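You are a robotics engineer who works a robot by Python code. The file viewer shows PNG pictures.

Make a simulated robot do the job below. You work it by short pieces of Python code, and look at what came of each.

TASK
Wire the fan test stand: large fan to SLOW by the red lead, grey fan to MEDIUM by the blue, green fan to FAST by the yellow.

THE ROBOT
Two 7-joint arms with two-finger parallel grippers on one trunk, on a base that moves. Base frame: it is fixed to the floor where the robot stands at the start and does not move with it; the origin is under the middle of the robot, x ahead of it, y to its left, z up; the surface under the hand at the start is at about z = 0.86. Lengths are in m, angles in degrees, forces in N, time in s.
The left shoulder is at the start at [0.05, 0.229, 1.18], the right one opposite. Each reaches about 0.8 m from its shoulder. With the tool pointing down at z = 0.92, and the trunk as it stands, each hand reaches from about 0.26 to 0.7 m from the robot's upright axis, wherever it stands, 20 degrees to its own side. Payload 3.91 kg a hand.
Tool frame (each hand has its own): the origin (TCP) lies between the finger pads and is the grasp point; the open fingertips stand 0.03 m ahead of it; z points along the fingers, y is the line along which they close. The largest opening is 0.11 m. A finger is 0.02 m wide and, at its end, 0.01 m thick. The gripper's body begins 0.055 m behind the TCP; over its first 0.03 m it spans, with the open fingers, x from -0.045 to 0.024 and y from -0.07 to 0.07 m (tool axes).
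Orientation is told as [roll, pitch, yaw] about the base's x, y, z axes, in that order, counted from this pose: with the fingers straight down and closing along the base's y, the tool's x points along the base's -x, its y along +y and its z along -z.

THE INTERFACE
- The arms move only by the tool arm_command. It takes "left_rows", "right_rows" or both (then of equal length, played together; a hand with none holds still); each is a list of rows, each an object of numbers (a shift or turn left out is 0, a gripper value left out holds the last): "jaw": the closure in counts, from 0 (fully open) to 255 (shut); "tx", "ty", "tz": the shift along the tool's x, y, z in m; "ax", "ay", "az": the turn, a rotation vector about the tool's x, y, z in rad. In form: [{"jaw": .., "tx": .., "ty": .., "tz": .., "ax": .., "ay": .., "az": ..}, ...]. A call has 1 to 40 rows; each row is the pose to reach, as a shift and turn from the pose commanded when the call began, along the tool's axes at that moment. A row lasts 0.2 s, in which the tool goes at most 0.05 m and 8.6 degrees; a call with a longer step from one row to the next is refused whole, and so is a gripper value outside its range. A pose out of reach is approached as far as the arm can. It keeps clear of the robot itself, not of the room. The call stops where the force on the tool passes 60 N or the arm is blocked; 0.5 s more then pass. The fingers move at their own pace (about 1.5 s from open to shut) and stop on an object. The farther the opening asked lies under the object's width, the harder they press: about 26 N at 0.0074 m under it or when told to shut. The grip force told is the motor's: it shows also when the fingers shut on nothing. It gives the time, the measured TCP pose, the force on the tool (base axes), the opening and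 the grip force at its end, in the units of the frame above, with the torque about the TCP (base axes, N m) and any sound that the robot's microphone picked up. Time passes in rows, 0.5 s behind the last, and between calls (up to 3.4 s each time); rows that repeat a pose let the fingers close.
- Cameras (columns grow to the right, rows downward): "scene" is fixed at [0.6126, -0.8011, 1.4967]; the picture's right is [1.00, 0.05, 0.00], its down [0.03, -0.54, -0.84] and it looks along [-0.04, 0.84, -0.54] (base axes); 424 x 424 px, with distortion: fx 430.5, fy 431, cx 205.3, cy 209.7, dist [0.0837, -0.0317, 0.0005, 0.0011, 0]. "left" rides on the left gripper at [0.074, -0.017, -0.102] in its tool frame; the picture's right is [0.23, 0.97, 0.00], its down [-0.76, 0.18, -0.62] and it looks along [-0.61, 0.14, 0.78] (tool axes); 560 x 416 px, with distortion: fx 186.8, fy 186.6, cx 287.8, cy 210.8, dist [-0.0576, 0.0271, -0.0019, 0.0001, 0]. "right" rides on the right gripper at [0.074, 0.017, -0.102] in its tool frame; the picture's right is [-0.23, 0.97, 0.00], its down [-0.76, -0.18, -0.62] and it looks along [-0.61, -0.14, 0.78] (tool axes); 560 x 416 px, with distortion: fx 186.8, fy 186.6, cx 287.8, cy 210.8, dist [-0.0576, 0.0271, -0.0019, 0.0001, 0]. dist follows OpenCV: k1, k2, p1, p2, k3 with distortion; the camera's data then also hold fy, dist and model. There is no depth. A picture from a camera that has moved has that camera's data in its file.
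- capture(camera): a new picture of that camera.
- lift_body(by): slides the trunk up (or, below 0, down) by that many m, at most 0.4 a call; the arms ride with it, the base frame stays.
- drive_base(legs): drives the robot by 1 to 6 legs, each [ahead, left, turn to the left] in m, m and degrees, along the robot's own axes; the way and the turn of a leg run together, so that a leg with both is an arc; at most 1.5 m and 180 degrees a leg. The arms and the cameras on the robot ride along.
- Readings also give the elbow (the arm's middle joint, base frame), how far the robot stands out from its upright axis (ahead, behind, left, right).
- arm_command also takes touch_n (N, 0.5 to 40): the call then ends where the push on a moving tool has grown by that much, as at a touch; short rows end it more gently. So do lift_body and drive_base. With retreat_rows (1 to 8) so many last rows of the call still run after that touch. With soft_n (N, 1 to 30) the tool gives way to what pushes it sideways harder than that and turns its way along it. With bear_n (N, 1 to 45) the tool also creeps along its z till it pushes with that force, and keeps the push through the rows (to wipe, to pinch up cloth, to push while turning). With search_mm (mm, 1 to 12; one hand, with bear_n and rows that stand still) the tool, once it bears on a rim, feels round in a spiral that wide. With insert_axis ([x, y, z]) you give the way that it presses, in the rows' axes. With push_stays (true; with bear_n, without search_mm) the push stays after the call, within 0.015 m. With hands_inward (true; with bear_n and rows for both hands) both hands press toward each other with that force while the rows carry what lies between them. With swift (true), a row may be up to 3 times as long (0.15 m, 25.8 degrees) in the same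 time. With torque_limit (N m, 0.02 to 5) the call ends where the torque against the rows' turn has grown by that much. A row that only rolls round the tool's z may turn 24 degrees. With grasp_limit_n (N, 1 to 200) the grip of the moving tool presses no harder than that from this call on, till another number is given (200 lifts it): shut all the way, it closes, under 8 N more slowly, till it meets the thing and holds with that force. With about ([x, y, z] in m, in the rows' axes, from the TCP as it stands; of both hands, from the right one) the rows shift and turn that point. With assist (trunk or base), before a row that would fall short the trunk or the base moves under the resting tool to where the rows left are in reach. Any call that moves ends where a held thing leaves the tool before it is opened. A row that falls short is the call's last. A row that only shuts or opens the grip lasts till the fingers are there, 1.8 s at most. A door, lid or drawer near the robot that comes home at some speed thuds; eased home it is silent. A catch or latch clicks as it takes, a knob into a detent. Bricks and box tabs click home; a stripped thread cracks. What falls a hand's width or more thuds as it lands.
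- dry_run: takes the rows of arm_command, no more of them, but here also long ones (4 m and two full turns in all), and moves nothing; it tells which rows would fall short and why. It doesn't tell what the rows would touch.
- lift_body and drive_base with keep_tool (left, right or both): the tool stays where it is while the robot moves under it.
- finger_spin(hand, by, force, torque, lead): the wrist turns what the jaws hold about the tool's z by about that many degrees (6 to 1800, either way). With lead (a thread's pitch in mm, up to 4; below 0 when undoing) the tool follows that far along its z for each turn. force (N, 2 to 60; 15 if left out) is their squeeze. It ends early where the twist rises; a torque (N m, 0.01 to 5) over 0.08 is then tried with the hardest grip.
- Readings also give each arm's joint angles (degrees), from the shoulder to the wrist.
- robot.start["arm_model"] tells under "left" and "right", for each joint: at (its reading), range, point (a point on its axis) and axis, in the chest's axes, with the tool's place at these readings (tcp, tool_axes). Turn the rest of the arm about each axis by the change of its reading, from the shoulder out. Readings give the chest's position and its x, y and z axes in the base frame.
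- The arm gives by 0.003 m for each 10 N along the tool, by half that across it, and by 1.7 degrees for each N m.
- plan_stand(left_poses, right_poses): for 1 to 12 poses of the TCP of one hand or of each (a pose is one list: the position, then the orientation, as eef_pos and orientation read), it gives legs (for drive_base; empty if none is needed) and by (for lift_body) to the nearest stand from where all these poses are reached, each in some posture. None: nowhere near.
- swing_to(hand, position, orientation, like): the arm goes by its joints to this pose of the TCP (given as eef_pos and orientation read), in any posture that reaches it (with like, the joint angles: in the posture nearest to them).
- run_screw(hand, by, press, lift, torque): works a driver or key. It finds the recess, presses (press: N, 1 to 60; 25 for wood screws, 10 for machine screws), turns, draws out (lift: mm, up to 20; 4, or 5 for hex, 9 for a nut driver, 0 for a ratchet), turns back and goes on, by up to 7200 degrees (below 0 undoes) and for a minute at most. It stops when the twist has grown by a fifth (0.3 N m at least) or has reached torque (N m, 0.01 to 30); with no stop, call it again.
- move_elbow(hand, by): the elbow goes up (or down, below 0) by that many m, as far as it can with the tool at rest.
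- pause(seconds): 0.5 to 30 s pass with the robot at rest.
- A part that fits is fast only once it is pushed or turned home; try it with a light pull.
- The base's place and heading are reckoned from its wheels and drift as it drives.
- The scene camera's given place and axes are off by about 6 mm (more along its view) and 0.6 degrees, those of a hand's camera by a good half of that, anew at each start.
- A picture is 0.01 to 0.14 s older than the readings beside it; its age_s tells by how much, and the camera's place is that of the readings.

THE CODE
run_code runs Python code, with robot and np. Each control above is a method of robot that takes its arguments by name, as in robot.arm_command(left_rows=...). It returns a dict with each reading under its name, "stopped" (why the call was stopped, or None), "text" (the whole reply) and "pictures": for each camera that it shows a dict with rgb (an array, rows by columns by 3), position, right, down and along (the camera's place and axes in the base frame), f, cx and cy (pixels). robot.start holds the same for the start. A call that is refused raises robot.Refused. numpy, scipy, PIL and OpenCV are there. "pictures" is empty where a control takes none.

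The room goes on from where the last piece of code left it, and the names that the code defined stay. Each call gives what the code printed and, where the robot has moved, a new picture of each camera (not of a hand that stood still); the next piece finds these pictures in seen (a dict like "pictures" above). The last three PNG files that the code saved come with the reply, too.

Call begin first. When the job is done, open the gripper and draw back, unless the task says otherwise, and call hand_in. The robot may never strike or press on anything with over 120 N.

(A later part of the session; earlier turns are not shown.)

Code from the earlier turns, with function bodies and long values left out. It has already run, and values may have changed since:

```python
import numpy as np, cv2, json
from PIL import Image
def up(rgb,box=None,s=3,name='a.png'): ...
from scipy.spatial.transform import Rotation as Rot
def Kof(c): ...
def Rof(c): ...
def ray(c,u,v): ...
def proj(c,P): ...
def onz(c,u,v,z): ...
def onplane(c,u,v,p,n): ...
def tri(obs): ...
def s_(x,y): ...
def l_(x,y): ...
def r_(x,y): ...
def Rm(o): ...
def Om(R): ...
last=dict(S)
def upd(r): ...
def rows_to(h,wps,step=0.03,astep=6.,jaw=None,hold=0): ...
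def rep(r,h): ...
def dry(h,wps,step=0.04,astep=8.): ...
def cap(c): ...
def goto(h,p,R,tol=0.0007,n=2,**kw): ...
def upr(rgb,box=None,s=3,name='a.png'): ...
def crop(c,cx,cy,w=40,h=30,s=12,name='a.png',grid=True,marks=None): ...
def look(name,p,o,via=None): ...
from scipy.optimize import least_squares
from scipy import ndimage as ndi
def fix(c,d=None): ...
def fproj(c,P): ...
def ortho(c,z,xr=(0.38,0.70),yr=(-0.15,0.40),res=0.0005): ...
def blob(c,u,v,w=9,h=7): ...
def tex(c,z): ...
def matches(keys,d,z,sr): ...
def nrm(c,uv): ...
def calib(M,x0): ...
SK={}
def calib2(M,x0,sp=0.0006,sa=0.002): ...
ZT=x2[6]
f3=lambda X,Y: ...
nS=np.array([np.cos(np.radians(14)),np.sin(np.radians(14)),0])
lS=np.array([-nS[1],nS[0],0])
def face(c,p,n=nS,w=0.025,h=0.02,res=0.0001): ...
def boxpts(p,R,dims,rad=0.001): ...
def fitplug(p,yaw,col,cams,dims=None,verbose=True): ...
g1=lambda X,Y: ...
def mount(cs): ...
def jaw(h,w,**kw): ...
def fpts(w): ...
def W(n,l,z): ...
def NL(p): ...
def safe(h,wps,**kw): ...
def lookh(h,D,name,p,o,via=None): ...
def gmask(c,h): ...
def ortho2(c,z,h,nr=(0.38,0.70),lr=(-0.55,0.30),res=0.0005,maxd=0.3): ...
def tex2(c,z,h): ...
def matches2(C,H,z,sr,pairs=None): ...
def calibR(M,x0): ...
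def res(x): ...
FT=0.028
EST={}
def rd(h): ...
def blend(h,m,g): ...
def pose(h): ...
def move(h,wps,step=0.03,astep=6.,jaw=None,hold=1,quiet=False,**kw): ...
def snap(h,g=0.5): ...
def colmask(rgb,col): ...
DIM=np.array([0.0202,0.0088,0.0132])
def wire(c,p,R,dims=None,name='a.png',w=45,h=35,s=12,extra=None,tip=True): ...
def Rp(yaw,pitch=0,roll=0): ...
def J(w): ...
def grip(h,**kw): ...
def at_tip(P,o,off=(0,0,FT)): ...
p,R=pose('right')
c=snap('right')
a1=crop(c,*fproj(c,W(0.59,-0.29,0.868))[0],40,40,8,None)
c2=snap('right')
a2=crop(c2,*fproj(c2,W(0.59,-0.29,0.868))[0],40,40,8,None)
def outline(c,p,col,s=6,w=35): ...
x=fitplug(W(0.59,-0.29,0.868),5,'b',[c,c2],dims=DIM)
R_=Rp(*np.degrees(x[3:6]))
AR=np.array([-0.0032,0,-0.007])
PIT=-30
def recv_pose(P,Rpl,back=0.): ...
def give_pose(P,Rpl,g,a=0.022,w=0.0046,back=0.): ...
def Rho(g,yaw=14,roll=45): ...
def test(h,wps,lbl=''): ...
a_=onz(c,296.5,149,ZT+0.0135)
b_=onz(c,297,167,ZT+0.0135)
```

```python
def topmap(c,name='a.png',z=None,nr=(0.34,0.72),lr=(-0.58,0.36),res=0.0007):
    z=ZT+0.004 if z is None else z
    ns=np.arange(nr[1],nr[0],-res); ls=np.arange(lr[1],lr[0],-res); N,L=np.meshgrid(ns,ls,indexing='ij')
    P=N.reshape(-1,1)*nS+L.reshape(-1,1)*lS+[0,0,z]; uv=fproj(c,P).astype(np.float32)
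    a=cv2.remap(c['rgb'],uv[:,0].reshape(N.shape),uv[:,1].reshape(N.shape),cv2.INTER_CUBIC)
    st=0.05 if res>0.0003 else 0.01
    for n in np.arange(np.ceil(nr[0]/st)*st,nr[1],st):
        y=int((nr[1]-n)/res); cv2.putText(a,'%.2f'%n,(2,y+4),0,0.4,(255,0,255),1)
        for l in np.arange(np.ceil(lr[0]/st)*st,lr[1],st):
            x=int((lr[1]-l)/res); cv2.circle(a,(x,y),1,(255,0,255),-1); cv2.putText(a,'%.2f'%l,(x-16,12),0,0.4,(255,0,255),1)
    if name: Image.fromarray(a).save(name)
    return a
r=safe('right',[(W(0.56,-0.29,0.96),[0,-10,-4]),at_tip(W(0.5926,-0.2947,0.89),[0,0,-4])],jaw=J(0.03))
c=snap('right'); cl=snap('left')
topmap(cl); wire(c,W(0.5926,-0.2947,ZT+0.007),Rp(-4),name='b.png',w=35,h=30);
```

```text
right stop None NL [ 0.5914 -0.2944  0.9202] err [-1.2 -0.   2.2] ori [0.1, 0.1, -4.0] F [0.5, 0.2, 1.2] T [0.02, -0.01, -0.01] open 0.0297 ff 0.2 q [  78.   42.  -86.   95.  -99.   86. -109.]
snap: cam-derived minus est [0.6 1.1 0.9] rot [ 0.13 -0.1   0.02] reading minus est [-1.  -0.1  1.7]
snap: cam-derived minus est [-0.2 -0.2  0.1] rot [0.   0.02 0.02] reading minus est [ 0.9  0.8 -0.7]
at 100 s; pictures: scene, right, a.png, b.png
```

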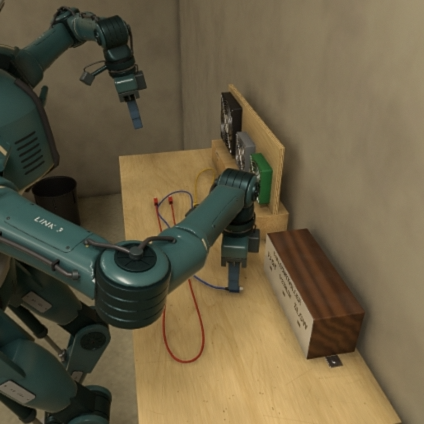

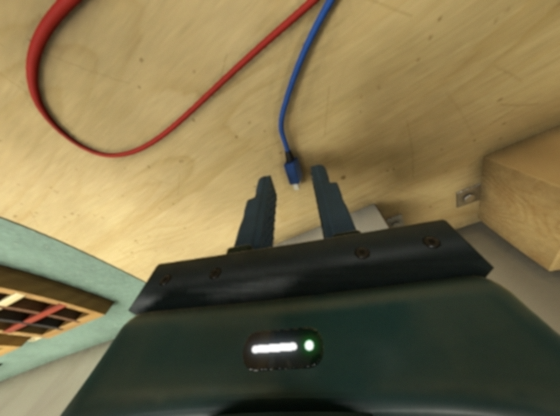

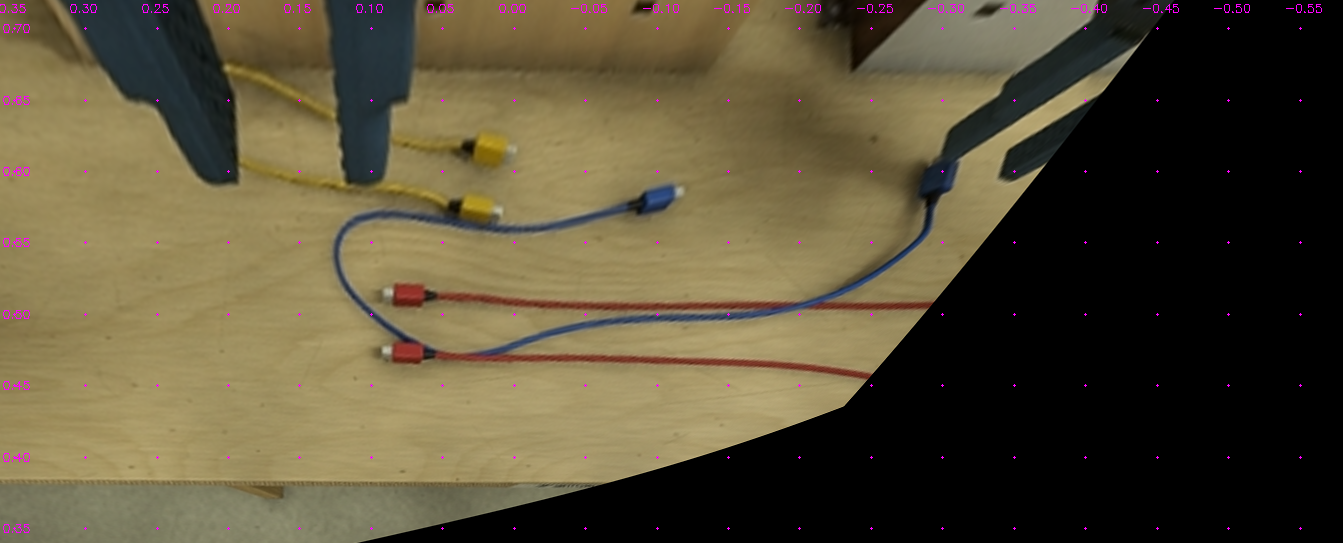

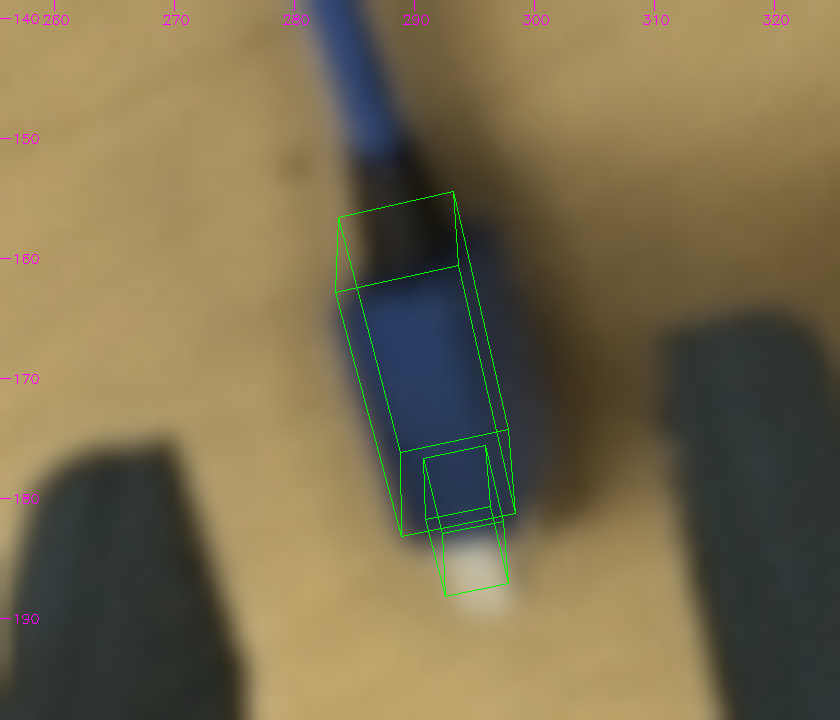

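```python
r=move('right',[at_tip(W(0.5935,-0.2942,ZT+0.004),[0,0,-4])],step=0.005)
grip('right')
r=safe('right',[at_tip(W(0.59,-0.294,ZT+0.04),[0,0,-4]),at_tip(W(0.54,-0.325,ZT+0.05),[0,0,-45]),at_tip(W(0.475,-0.33,ZT+0.04),[0,0,-76]),at_tip(W(0.476,-0.285,ZT+0.012),[0,0,-76])],step=0.015,astep=5)
c=snap('right'); cl=snap('left'); topmap(cl);
```

```text
right stop None NL [ 0.5921 -0.2944  0.893 ] err [-1.3 -0.5 -0.8] ori [0.0, 0.0, -4.1] F [-0.1, 0.1, 0.0] T [0.04, 0.05, -0.02] open 0.0297 ff 0.0 q [  75.   42.  -87.   94. -102.   84. -109.]
grip 0.009 26.2 [0.2, 0.4, 0.4] None
right stop None NL [ 0.4746 -0.2847  0.9011] err [-1.4 -0.  -0.7] ori [0.0, 0.1, -75.9] F [-0.4, 0.5, 0.0] T [0.0, 0.01, 0.02] open 0.009 ff 25.7 q [  70.   52.  -85.  122. -106.   87.  -20.]
snap: cam-derived minus est [ 0.1 -1.4 -2.2] rot [0.05 0.02 0.13] reading minus est [-1.1 -0.5 -0.5]
snap: cam-derived minus est [-0.1 -0.1  0.1] rot [0.   0.01 0.01] reading minus est [ 1.   0.9 -0.8]
at 109 s; pictures: scene, right, a.png
```

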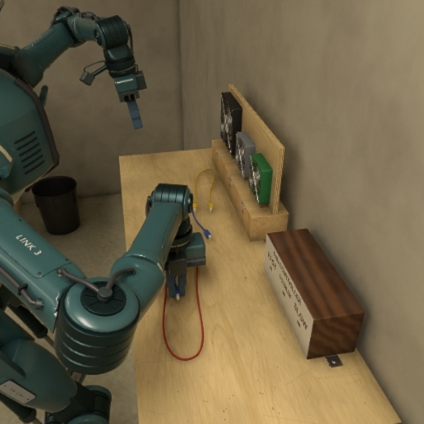

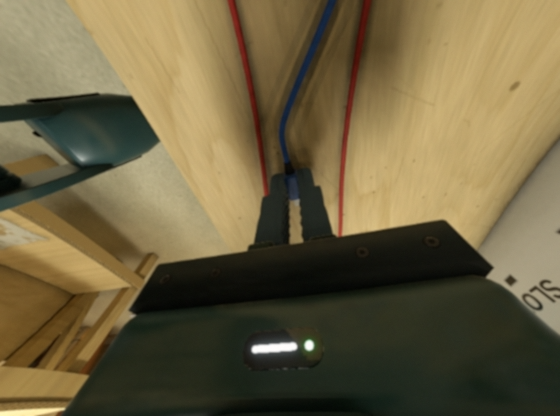

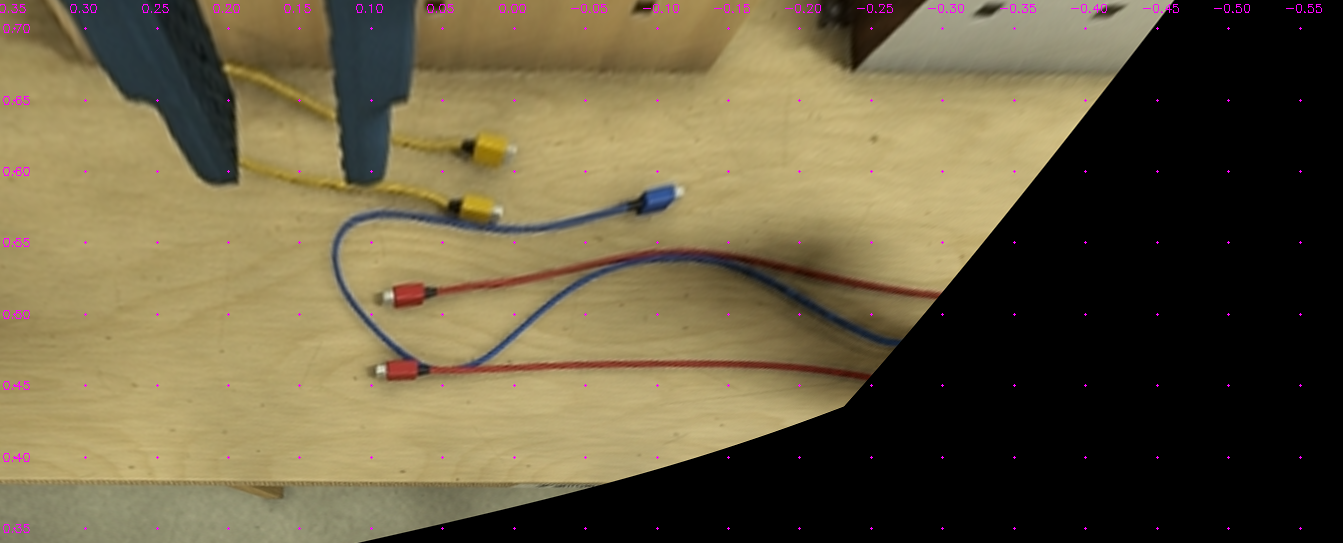

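```python
r=move('right',[at_tip(W(0.476,-0.29,ZT+0.0045),[0,0,-76])],step=0.004)
r=move('right',[pose('right')],jaw=J(0.022),hold=2)
r=safe('right',[at_tip(W(0.476,-0.29,ZT+0.09),[0,0,-76]),(W(0.48,-0.36,1.02),[0,-10,14])],quiet=True)
c=snap('right')
r=safe('left',[(W(0.49,0.10,1.0),[0,0,60]),at_tip(W(0.512,0.095,ZT+0.03),[0,0,108])],jaw=J(0.018))
cl=snap('left'); topmap(c,'b.png'); wire(cl,W(0.513,0.073,ZT+0.007),Rp(108),w=35,h=30);
```

```text
right stop None NL [ 0.4746 -0.2914  0.8959] err [-1.  -1.7  1.6] ori [0.0, 0.2, -75.9] F [-0.4, 0.0, -0.1] T [0.0, -0.04, 0.02] open 0.0089 ff 26.2 q [  69.   53.  -86.  122. -107.   86.  -22.]
right stop None NL [ 0.4746 -0.2914  0.8959] err [-0.8 -1.3  1.3] ori [0.0, 0.2, -75.9] F [-0.6, 0.4, 0.3] T [0.0, -0.01, 0.01] open 0.0221 ff 0.0 q [  69.   53.  -86.  122. -107.   86.  -22.]
snap: cam-derived minus est [ 1.9 -0.3 -0.4] rot [ 0.   -0.13 -0.11] reading minus est [-0.  -0.3 -0.4]
left stop None NL [0.5121 0.0953 0.9176] err [-0.   0.3 -2.2] ori [-0.1, -0.1, 108.3] F [-0.1, 0.5, -0.3] T [0.0, -0.01, -0.02] open 0.0179 ff 0.1 q [  94.   49. -109.  115.   86.  -75.  161.]
snap: cam-derived minus est [1.8 0.4 1.6] rot [ 0.22 -0.    0.06] reading minus est [-0.2  0.3 -1.8]
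at 119 s; pictures: scene, right, left, b.png, a.png
```

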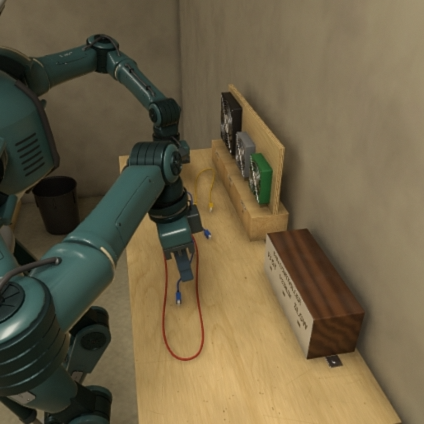

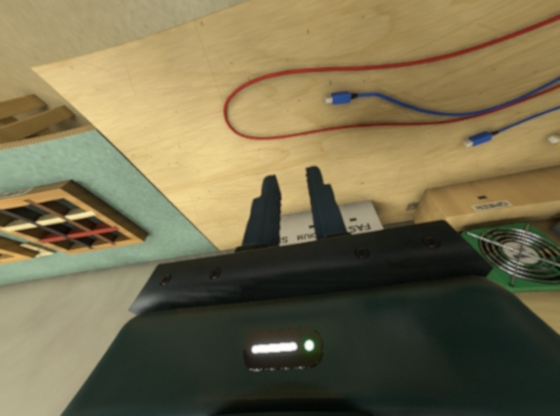

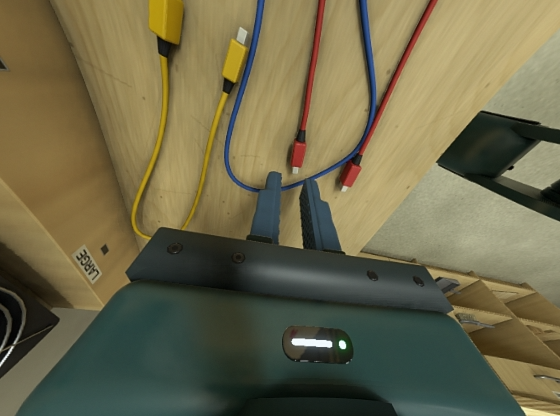

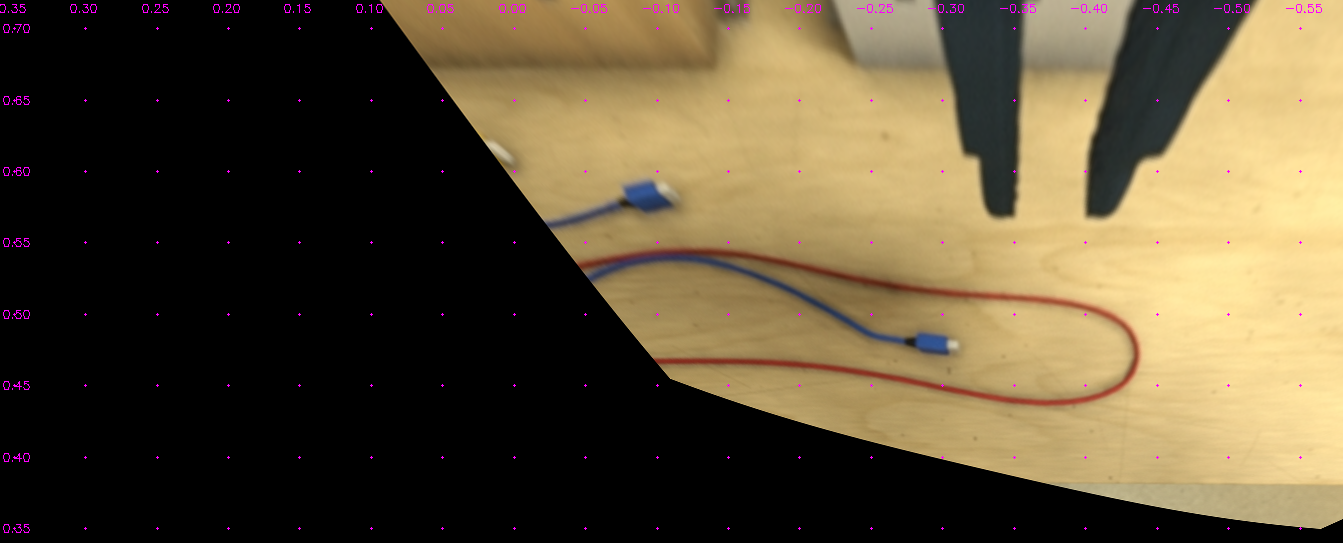

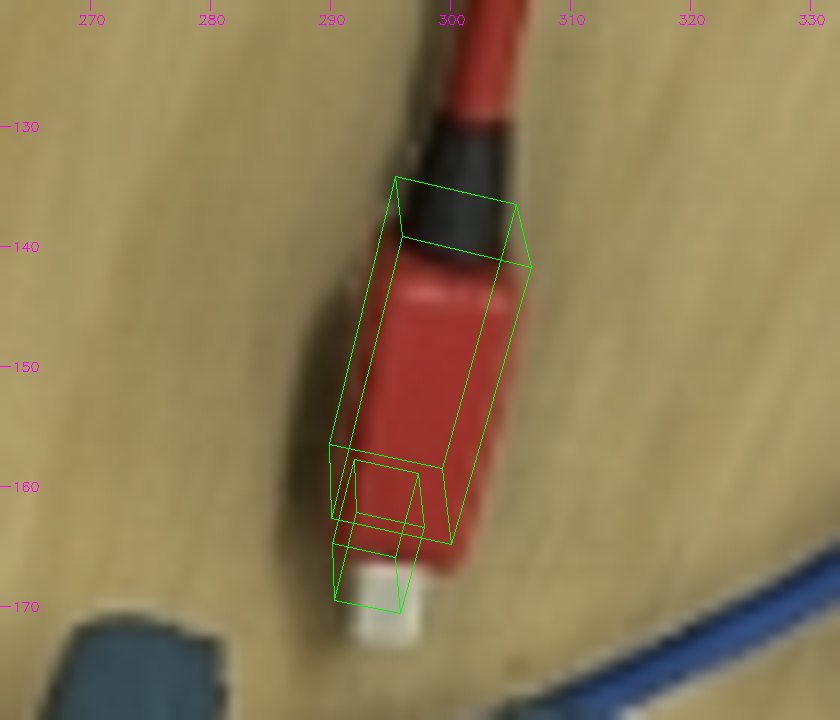

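```python
def plug_from(c,rear,front,z=None):
    z=ZT+0.0133 if z is None else z
    a=onz(c,*rear,z); b=onz(c,*front,z); d=b-a; yaw=np.degrees(np.arctan2(d[1],d[0])); u=d/np.linalg.norm(d)
    P=b-u*0.010; P[2]=ZT+0.0067; print('plug',NL(P),'yaw',round(yaw,1),'len',round(np.linalg.norm(d),4)); return P,yaw
P,yaw=plug_from(cl,(301,142.5),(295.7,166.5))
u=Rp(yaw)[:,0]
def onT(P,h): return np.array([P[0],P[1],ZT+h])
r=move('left',[at_tip(onT(P+u*0.008,0.02),[0,0,yaw]),at_tip(onT(P+u*0.008,0.003),[0,0,yaw]),at_tip(onT(P+u*0.022,0.003),[0,0,yaw])],step=0.005,jaw=J(0.019))
cl=snap('left'); crop(cl,293,170,35,30,12,'a.png',marks=fproj(cl,np.array([pose('left')[0]+pose('left')[1]@[0.01,y,z] for y in(-.0095,0,.0095) for z in(0.028,0.018)])));
```

```text
plug [0.5122 0.0755 0.8685] yaw 110.8 len 0.021
left stop None NL [0.5101 0.0984 0.8913] err [ 0.2  1.1 -1.5] ori [0.0, 0.0, 110.9] F [-0.5, 0.0, 0.4] T [-0.02, 0.0, -0.02] open 0.019 ff 0.1 q [  91.   49. -110.  114.   82.  -72.  163.]
snap: cam-derived minus est [ 0.5 -0.1  1.4] rot [0.17 0.01 0.19] reading minus est [ 0.3  0.8 -1.2]
at 122 s; pictures: scene, left, a.png
```

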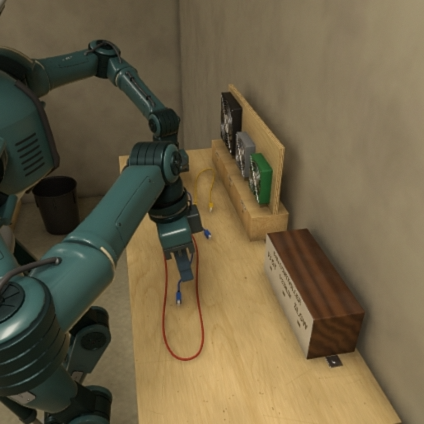

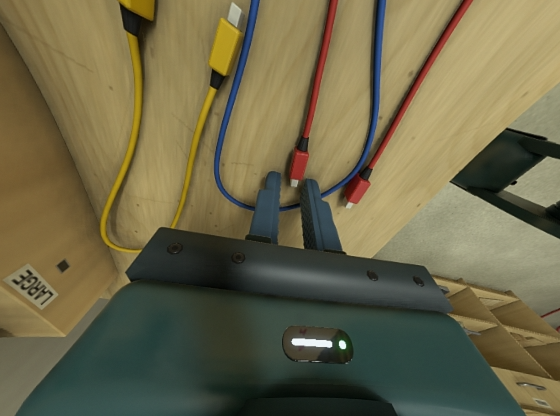

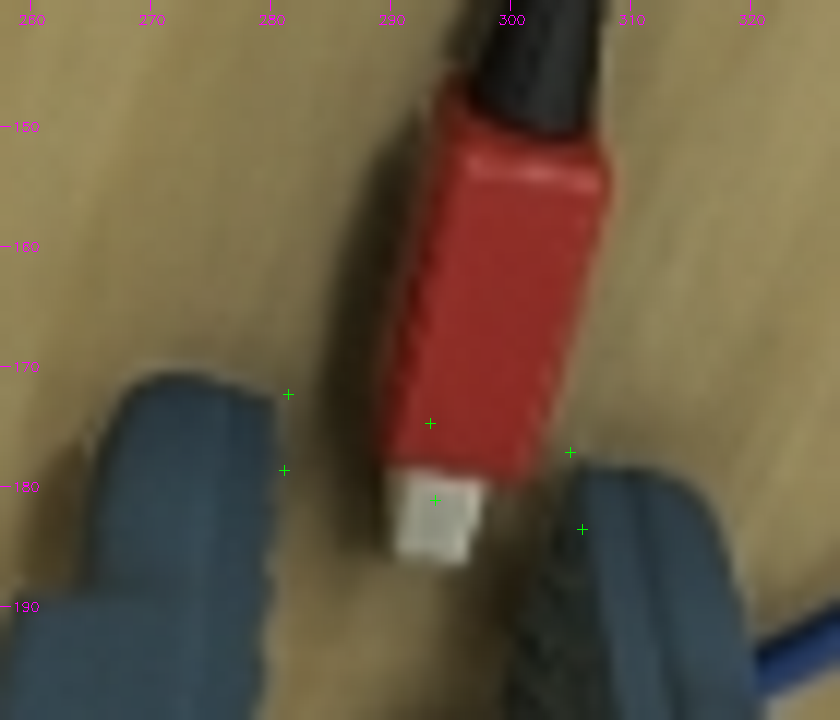

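```python
grip('left')
cl=snap('left',0.3); a1=crop(cl,293,170,30,30,10,None)
p,R=pose('left')
r=move('left',[(p+[0,0,0.04],R)],step=0.01)
cl=snap('left',0.3); a2=crop(cl,293,170,30,30,10,None)
Image.fromarray(np.hstack([a1,a2])).save('a.png')
```

```text
grip 0.004 26.5 [0.1, 0.3, -0.3] None
snap: cam-derived minus est [ 0.2 -0.1  0.7] rot [0.09 0.   0.1 ] reading minus est [ 0.1  0.9 -1.9]
left stop None NL [0.5085 0.0987 0.9328] err [-1.7  0.9 -0.6] ori [0.0, 0.0, 110.9] F [0.6, 0.6, 0.0] T [0.02, -0.03, -0.02] open 0.004 ff 26.0 q [  95.   51. -107.  117.   87.  -77.  163.]
snap: cam-derived minus est [-0.3 -0.4 -0.7] rot [-0.05 -0.08 -0.09] reading minus est [-1.4  0.8 -0.5]
at 126 s; pictures: scene, left, a.png
```

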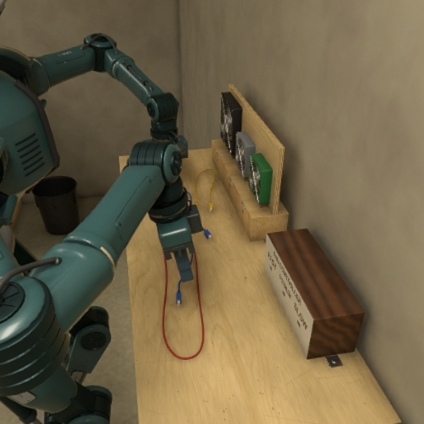

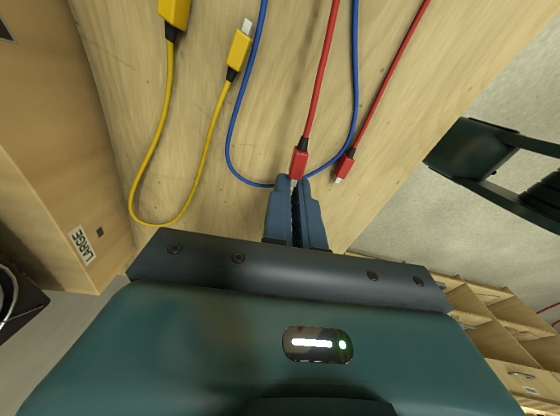

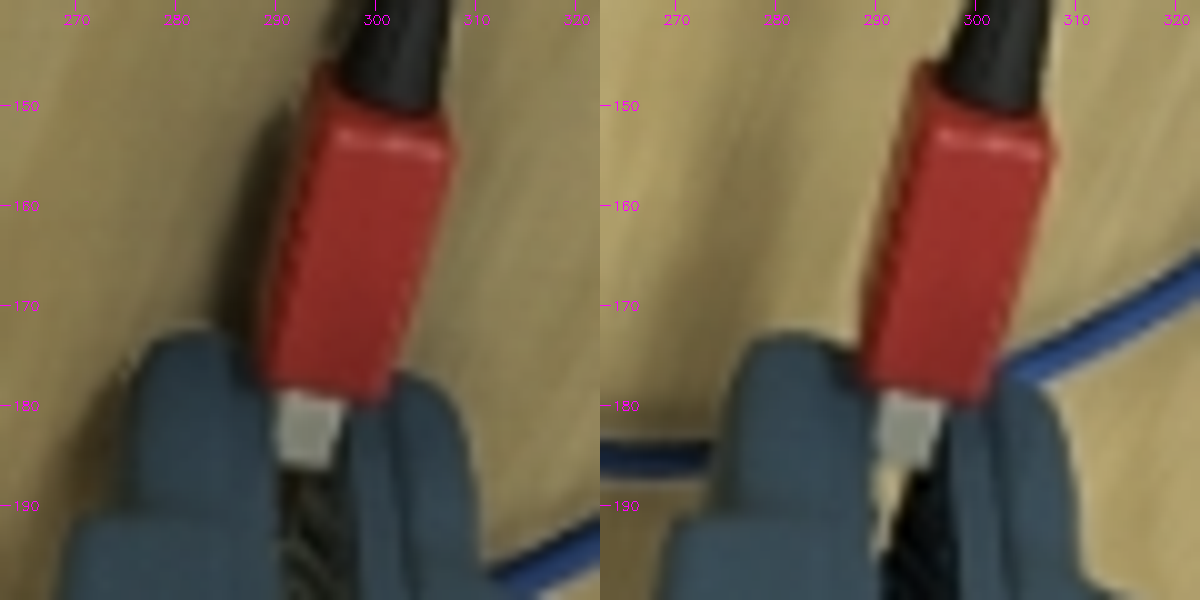

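```python
PH=W(0.56,-0.12,1.05); RH=Rho('left')
gp=give_pose(PH,RH,'left',w=0.003)
r=safe('right',[(W(0.50,-0.36,1.10),[20,-20,14])],quiet=True,jaw=J(0.032))
r=safe('left',[(W(0.53,0.04,1.05),[0,0,90]),(W(0.57,-0.06,1.08),[-15,0,40]),gp],step=0.02,astep=5)
cl=snap('left')
def held(g,a=0.022,w=0.003):
    p,R=pose(g); Rpl=R@Rm([90 if g=='right' else -90,0,0]).T
    return p-Rpl[:,0]*a-R[:,2]*(w-FT),Rpl
P,Rpl=held('left')
r=safe('right',[recv_pose(P,Rpl,0.08),recv_pose(P,Rpl,0.035)],step=0.02,astep=5)
c=snap('right'); cl=snap('left'); P,Rpl=held('left')
FL=DIM[[0,2,1]]
def fmarks(h):
    p,R=pose(h); w=last[h+'_opening']; return np.array([p+R@[x,s*w/2,FT] for x in(-.0096,.0096) for s in(-1,1)])
def both(P,Rpl,c,cl,name='a.png'):
    Image.fromarray(np.hstack([wire(c,P,Rpl,FL,None,35,35,10,extra=fmarks('left')),wire(cl,P,Rpl,FL,None,35,35,10,extra=fmarks('right'))])).save(name)
both(P,Rpl,c,cl)
```

```text
left stop None NL [ 0.5814 -0.101   1.0665] err [-0.9  1.2 -1.2] ori [-45.2, -0.1, 14.0] F [-0.7, -0.1, -0.5] T [0.01, 0.0, 0.0] open 0.004 ff 25.7 q [ 83.  34. -78.  98. 108. -59.  58.]
snap: cam-derived minus est [-0.3  2.1 -0.4] rot [-0.12 -0.03  0.09] reading minus est [-0.8  1.  -1. ]
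right stop None NL [ 0.5239 -0.1514  1.0852] err [-1.6  0.5  1.9] ori [48.7, -20.6, -8.1] F [0.3, -0.9, 0.5] T [-0.01, -0.01, 0.02] open 0.0319 ff 0.0 q [  78.   51.  -74.  134. -120.   56.  -79.]
snap: cam-derived minus est [ 1.   0.3 -1.2] rot [-0.21  0.15 -0.08] reading minus est [-1.   0.4  1.3]
snap: cam-derived minus est [-0.   0.9 -0.6] rot [-0.05 -0.01  0.04] reading minus est [-0.6 -0.2 -1.2]
at 138 s; pictures: scene, right, left, a.png
```

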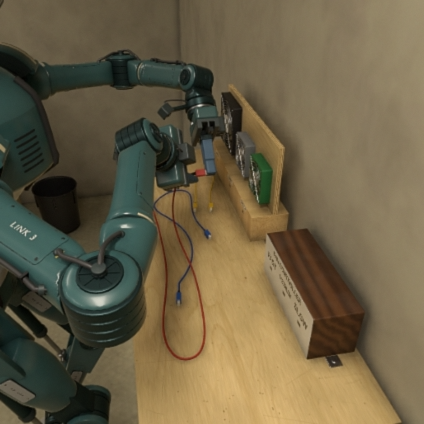

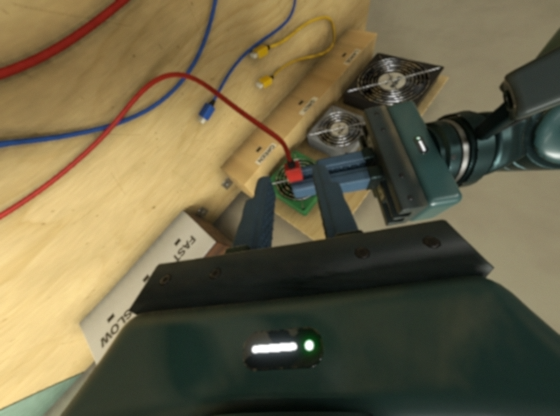

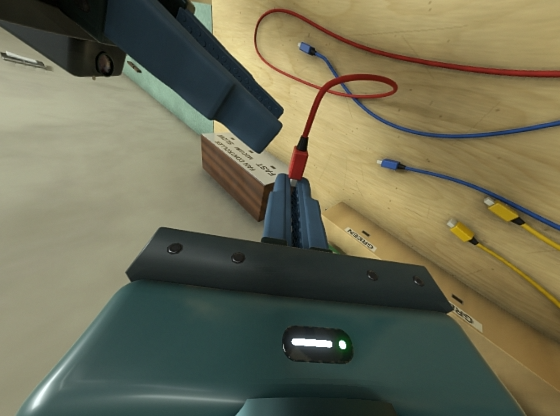

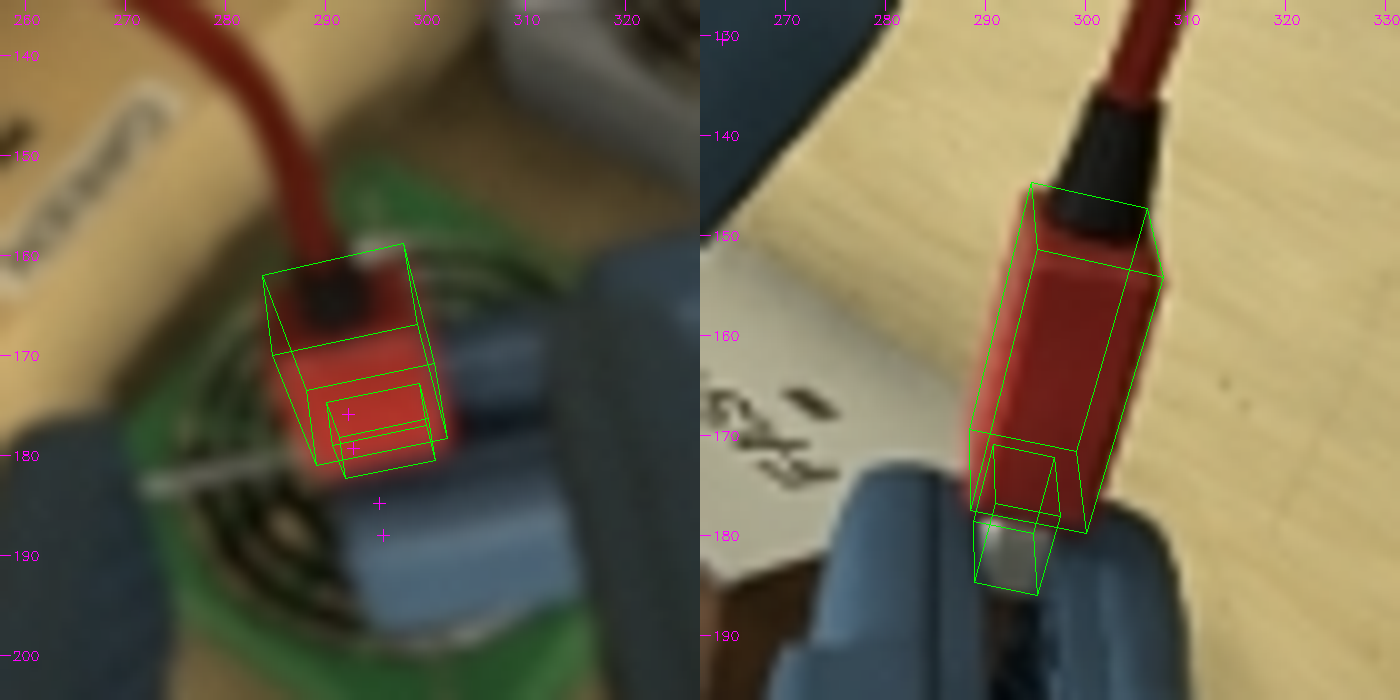

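```python
P,Rpl=held('left')
r=safe('right',[recv_pose(P,Rpl,0.0015)],step=0.004,touch_n=4)
c=snap('right'); cl=snap('left'); P,Rpl=held('left'); both(P,Rpl,c,cl)
print(last['left_force'],last['right_force'])
```

```text
right stop None NL [ 0.5413 -0.13    1.0648] err [-1.2  1.1  2.4] ori [48.7, -20.7, -8.1] F [-0.5, 0.5, -0.5] T [0.0, 0.0, 0.0] open 0.0319 ff 0.2 q [  76.   46.  -76.  129. -125.   56.  -79.]
snap: cam-derived minus est [-0.2  1.   0.2] rot [-0.16  0.03 -0.05] reading minus est [-0.9  0.6  1.9]
snap: cam-derived minus est [-0.   0.4 -0.3] rot [-0.03 -0.    0.02] reading minus est [-0.5 -0.7 -0.9]
[-0.1, -0.8, -0.7] [-0.5, -0.5, -0.9]
at 141 s; pictures: scene, right, a.png
```

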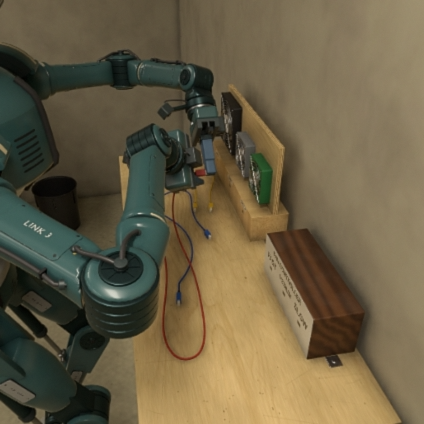

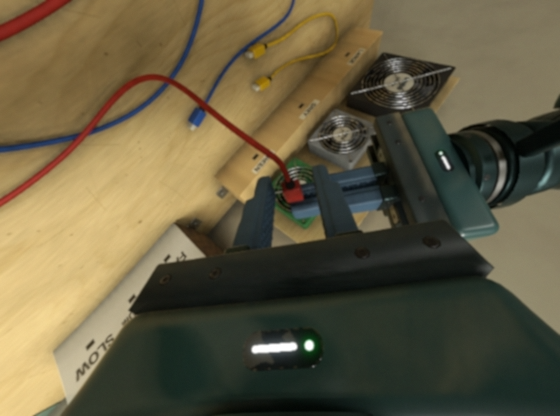

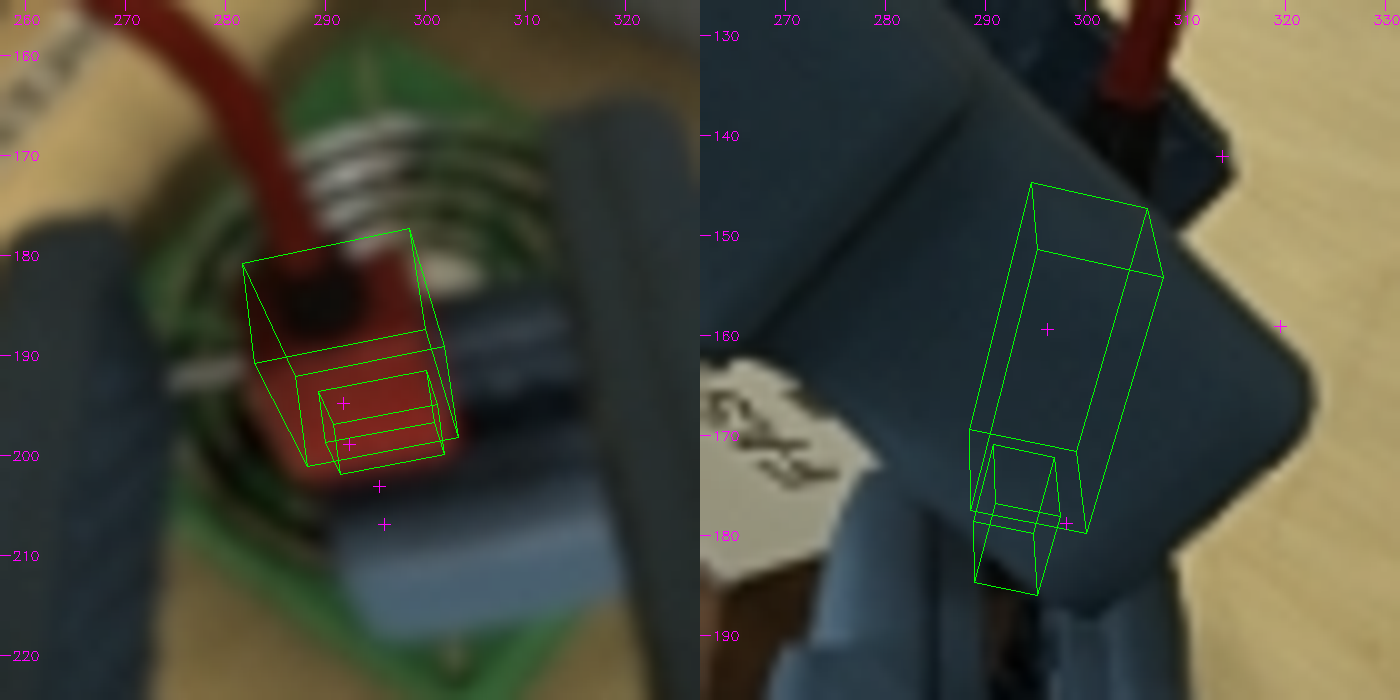

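```python
r=grip('right'); print(r['left_force'],r['left_ft_torque'],r['right_ft_torque'])
if 0.011<r['right_opening']<0.0145:
    r=move('left',[pose('left')],jaw=J(0.022),hold=2)
    p,R=pose('left'); r=move('left',[(p-R[:,2]*0.03,R)],step=0.01)
c=snap('right'); cl=snap('left')
def inrecv(h,d=(0,0,0),pit=0.):
    p,R=pose(h); Rpl=R@Rm([0,PIT,0]).T; P=p+R[:,2]*FT-Rpl@AR+Rpl@np.array(d); return P,Rpl@Rp(0,pit,0)
both(*inrecv('right'),c,cl)
```

```text
grip 0.0128 26.1 [0.2, -2.0, -0.3] None
[-0.8, 1.5, 1.3] [-0.01, 0.02, -0.01] [-0.06, 0.03, -0.07]
left stop None NL [ 0.5824 -0.1015  1.0668] err [ 0.6 -1.1  0. ] ori [-45.0, 0.0, 13.9] F [0.0, 0.0, 0.6] T [-0.02, 0.04, -0.01] open 0.0219 ff 0.1 q [ 83.  34. -78.  98. 108. -59.  58.]
left stop None NL [ 0.5817 -0.0799  1.0886] err [-0.3 -0.7  0.6] ori [-45.2, 0.0, 14.1] F [0.2, -0.2, 0.0] T [-0.02, -0.02, 0.03] open 0.0219 ff 0.2 q [ 84.  37. -76.  98. 110. -62.  57.]
snap: cam-derived minus est [0.4 0.9 0.8] rot [ 0.43  0.09 -0.01] reading minus est [-1.3  0.9  1.4]
snap: cam-derived minus est [-1.  -0.5  1.6] rot [-0.24  0.04  0.05] reading minus est [-0.1 -0.8  0.3]
at 145 s; pictures: scene, right, left, a.png
```

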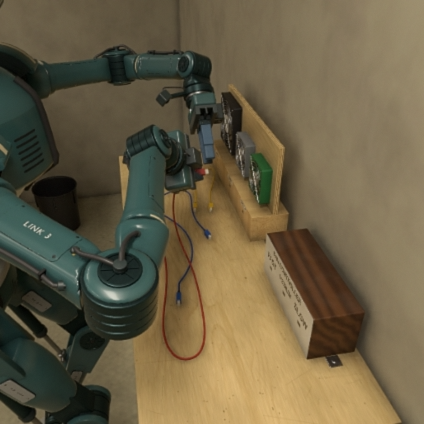

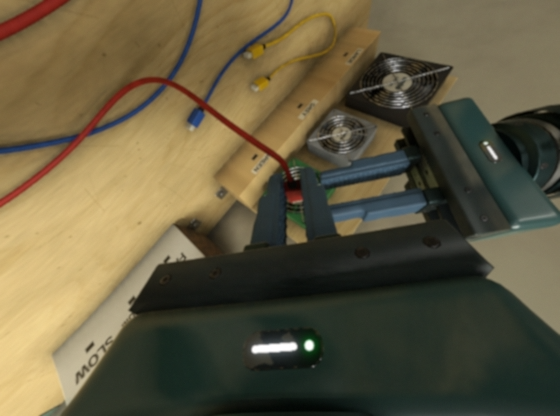

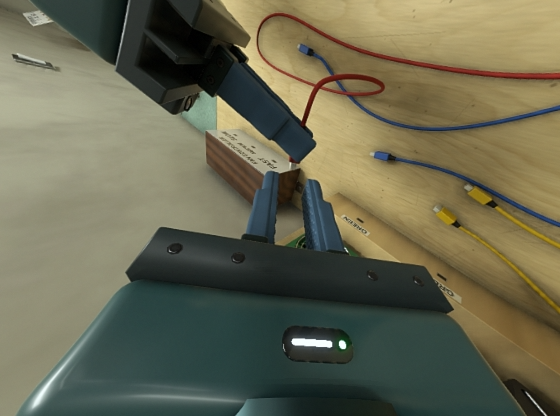

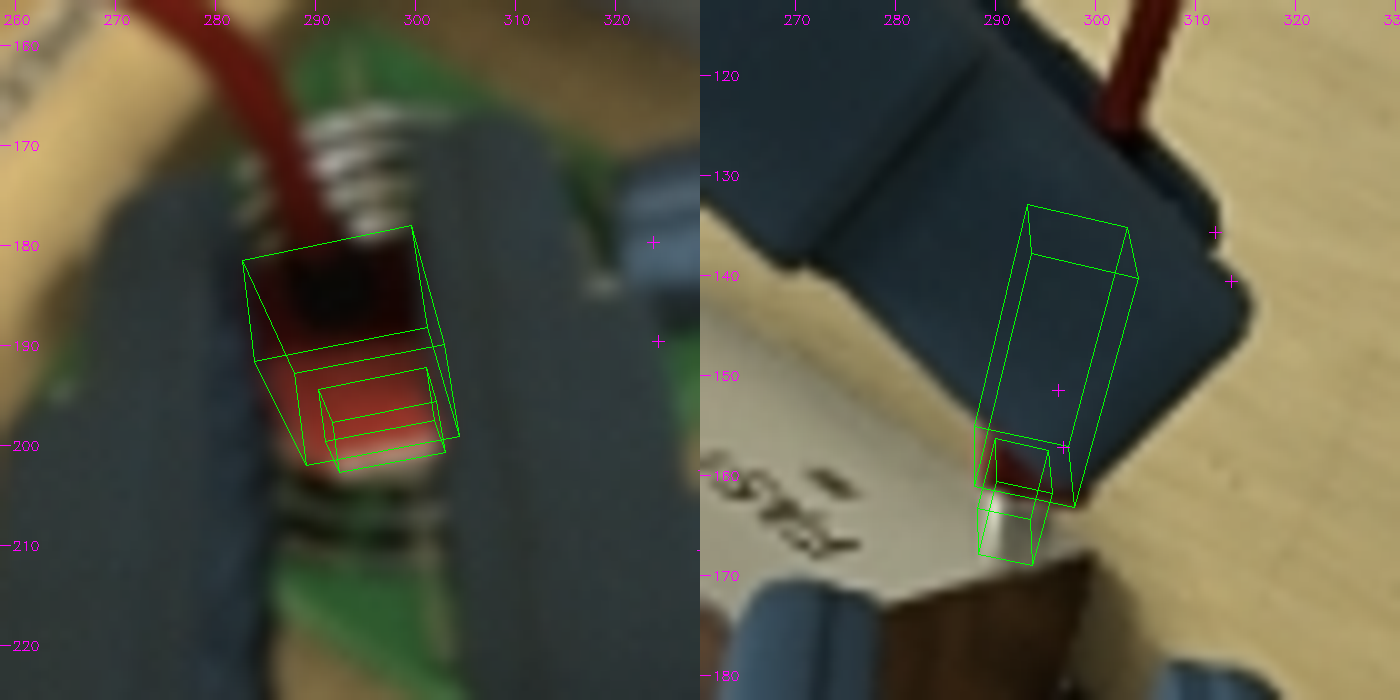

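```python
LPARK=(W(0.44,0.13,1.10),[0,-10,14])
r=safe('left',[(pose('left')[0]+W(-0.02,0.05,0.04),pose('left')[1]),LPARK],quiet=True)
YB=13.6; YS=14.0
def face_n(s): return Rp(YB if s in('FAST','MEDIUM','SLOW') else YS)
def pre(s,gap,d=(0,0,0)):
    Rf=face_n(s); return recv_pose(SK[s]+Rf@(np.array([-0.0177-gap,0,0])+d),Rf)
r=safe('right',[recv_pose(W(0.60,-0.30,1.08),Rp(14,0,20)),recv_pose(W(0.61,-0.55,1.04),Rp(5)),recv_pose(W(0.62,-0.53,0.93),Rp(10))],step=0.02,astep=5)
r=safe('right',[pre('SLOW',0.03),pre('SLOW',0.012)],step=0.012,astep=5)
c=snap('right')
def sockm(s):
    Rf=face_n(s); return np.array([SK[s]+Rf@[0,a*0.00575,b*0.00325] for a in(-1,1) for b in(-1,1)])
wire(c,*inrecv('right'),FL,'a.png',30,30,14,extra=sockm('SLOW')); crop(c,297,200,25,20,16,'b.png');
```

```text
right stop None NL [ 0.6035 -0.5311  0.9488] err [ 1.2 -2.   1.6] ori [-0.2, -30.3, 10.3] F [0.0, -0.2, -0.8] T [-0.01, 0.03, 0.0] open 0.0128 ff 25.9 q [  70.   79.  -82.  104. -114.   54. -145.]
right stop None NL [ 0.6272 -0.4325  0.9207] err [1.3 0.4 0. ] ori [-0.2, -30.2, 13.7] F [-0.3, -1.0, -0.3] T [0.01, 0.01, 0.0] open 0.0128 ff 25.9 q [  70.   66.  -86.  106. -124.   57. -131.]
snap: cam-derived minus est [ 0.9 -0.1 -1.2] rot [-0.13 -0.12  0.02] reading minus est [0.8 0.3 0.1]
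at 158 s; pictures: scene, right, left, a.png, b.png
```

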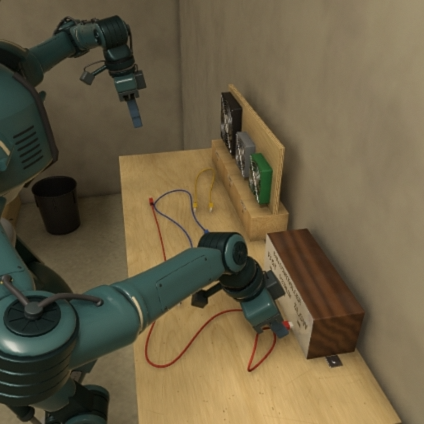

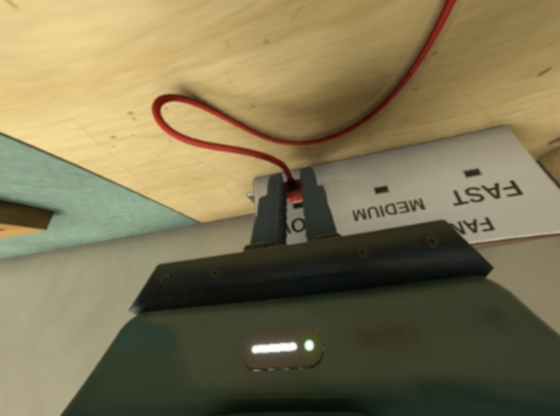

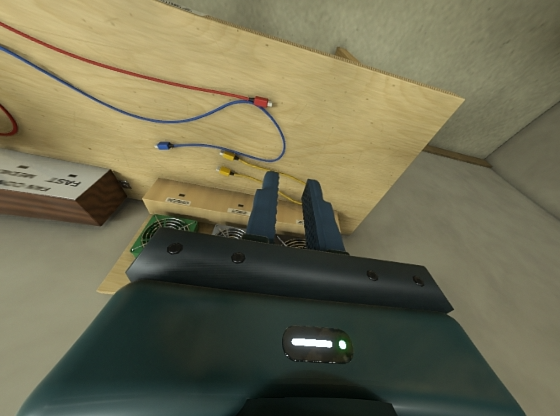

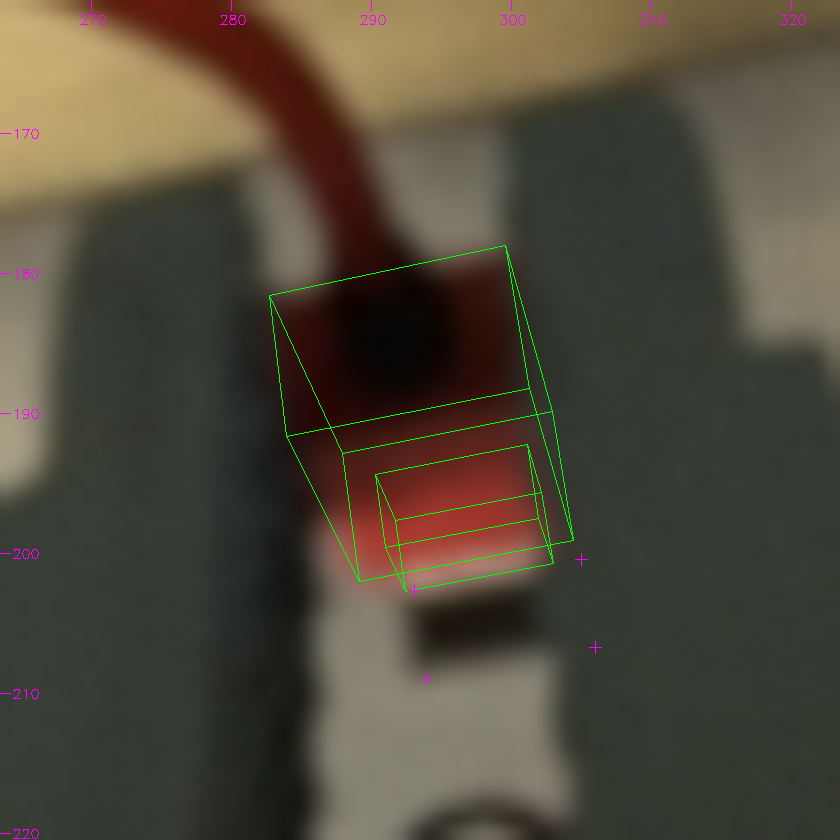

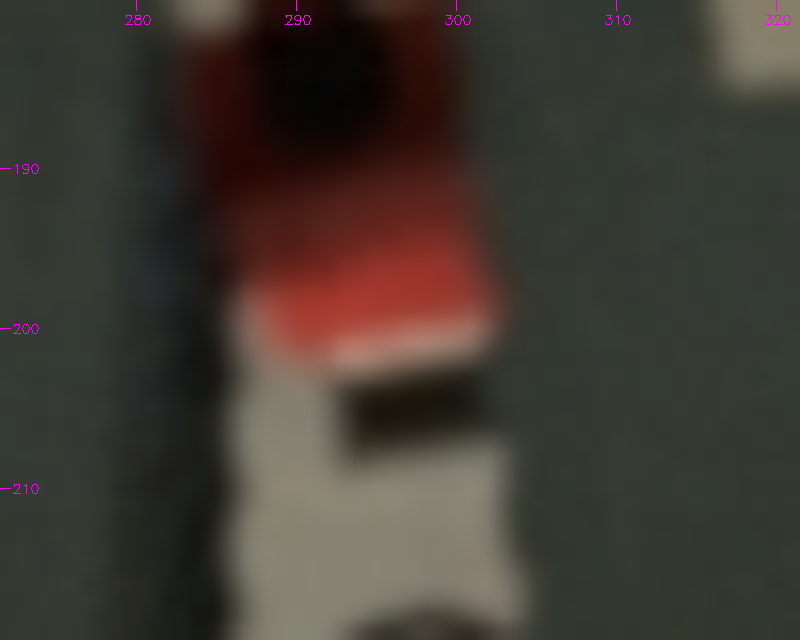

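```python
def sockfix(h,c,names):
    obs={}
    for s in names:
        uv=fproj(c,SK[s])[0]; q=fproj(c,sockm(s)); w=int(np.ptp(q[:,0])/2+5); hh=int(np.ptp(q[:,1])/2+3)
        obs[s]=np.array(blob(c,*uv,w=w,h=hh)); print(s,'pred',uv.round(1),'seen',obs[s].round(1))
    def res(x):
        c2=dict(c); c2['position']=c['position']+x[:3]; c2['right'],c2['down'],c2['along']=(Rot.from_rotvec(x[3:]).as_matrix()@Rof(c)).T
        return np.concatenate([(fproj(c2,SK[s])[0]-obs[s])/0.2 for s in obs]+[x[:3]/0.001,x[3:]/0.0015])
    f=least_squares(res,np.zeros(6),x_scale=0.001); p,R=c['tool']
    d=f.x[:3]+np.cross(f.x[3:],p+R[:,2]*FT-c['position']); print('tip is off by NL mm',(NL(d)*1000).round(2)); return d
def tipstate(h,s,d=(0,0,0)):
    P,Rpl=inrecv(h,d); Rf=face_n(s); e=Rf.T@(P+Rpl[:,0]*0.0177-SK[s]); print('tip rel socket (depth,left,up) mm',(e*1000).round(1)); return e
d=sockfix('right',c,['MEDIUM','FAST'])
EST['right']=(EST['right'][0]+0.5*d+0.5*W(0,0.0006,0.0006),EST['right'][1])
OFF=np.array([0,0,-0.0004])
r=move('right',[pre('SLOW',0.004,OFF)],step=0.003)
r=move('right',[pre('SLOW',-0.008,OFF)],step=0.0005,hold=0,touch_n=6)
c=snap('right'); tipstate('right','SLOW'); print(last['right_force'])
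wire(c,*inrecv('right'),FL,'a.png',30,30,14,extra=sockm('SLOW'));
```

```text
MEDIUM pred [381.3 189.5] seen [380.9 189.4]
FAST pred [471.7 172.6] seen [471.9 172.5]
tip is off by NL mm [ 0.81  0.54 -0.2 ]
right stop None NL [ 0.6332 -0.4327  0.9212] err [-0.6 -0.3  0.9] ori [-0.1, -30.0, 13.6] F [0.1, 0.2, -0.9] T [-0.02, -0.02, 0.0] open 0.0128 ff 26.0 q [  71.   65.  -86.  104. -124.   57. -132.]
right stop stopped in row 19 (right hand): the force on the tool changed by as much as was asked; the commanded pose now lies on the row's line, as far along as the tool got NL [ 0.6401 -0.4323  0.9215] err [-5.6 -1.   1.2] ori [0.3, -29.7, 13.4] F [-1.4, -0.3, 0.0] T [0.01, 0.03, 0.01] open 0.0128 ff 25.6 q [  75.   65.  -89.  103. -121.   56. -132.]
   | stopped in row 19 (right hand): the force on the tool changed by as much as was asked; the commanded pose now lies on the row's line, as far along as the tool got
snap: cam-derived minus est [ 0.6 -1.1 -1. ] rot [ 0.04 -0.13  0.04] reading minus est [0. 0. 0.]
tip rel socket (depth,left,up) mm [ 2.4 -0.2  0.2]
[0.1, -0.3, 0.6]
at 163 s; pictures: scene, right, a.png
```

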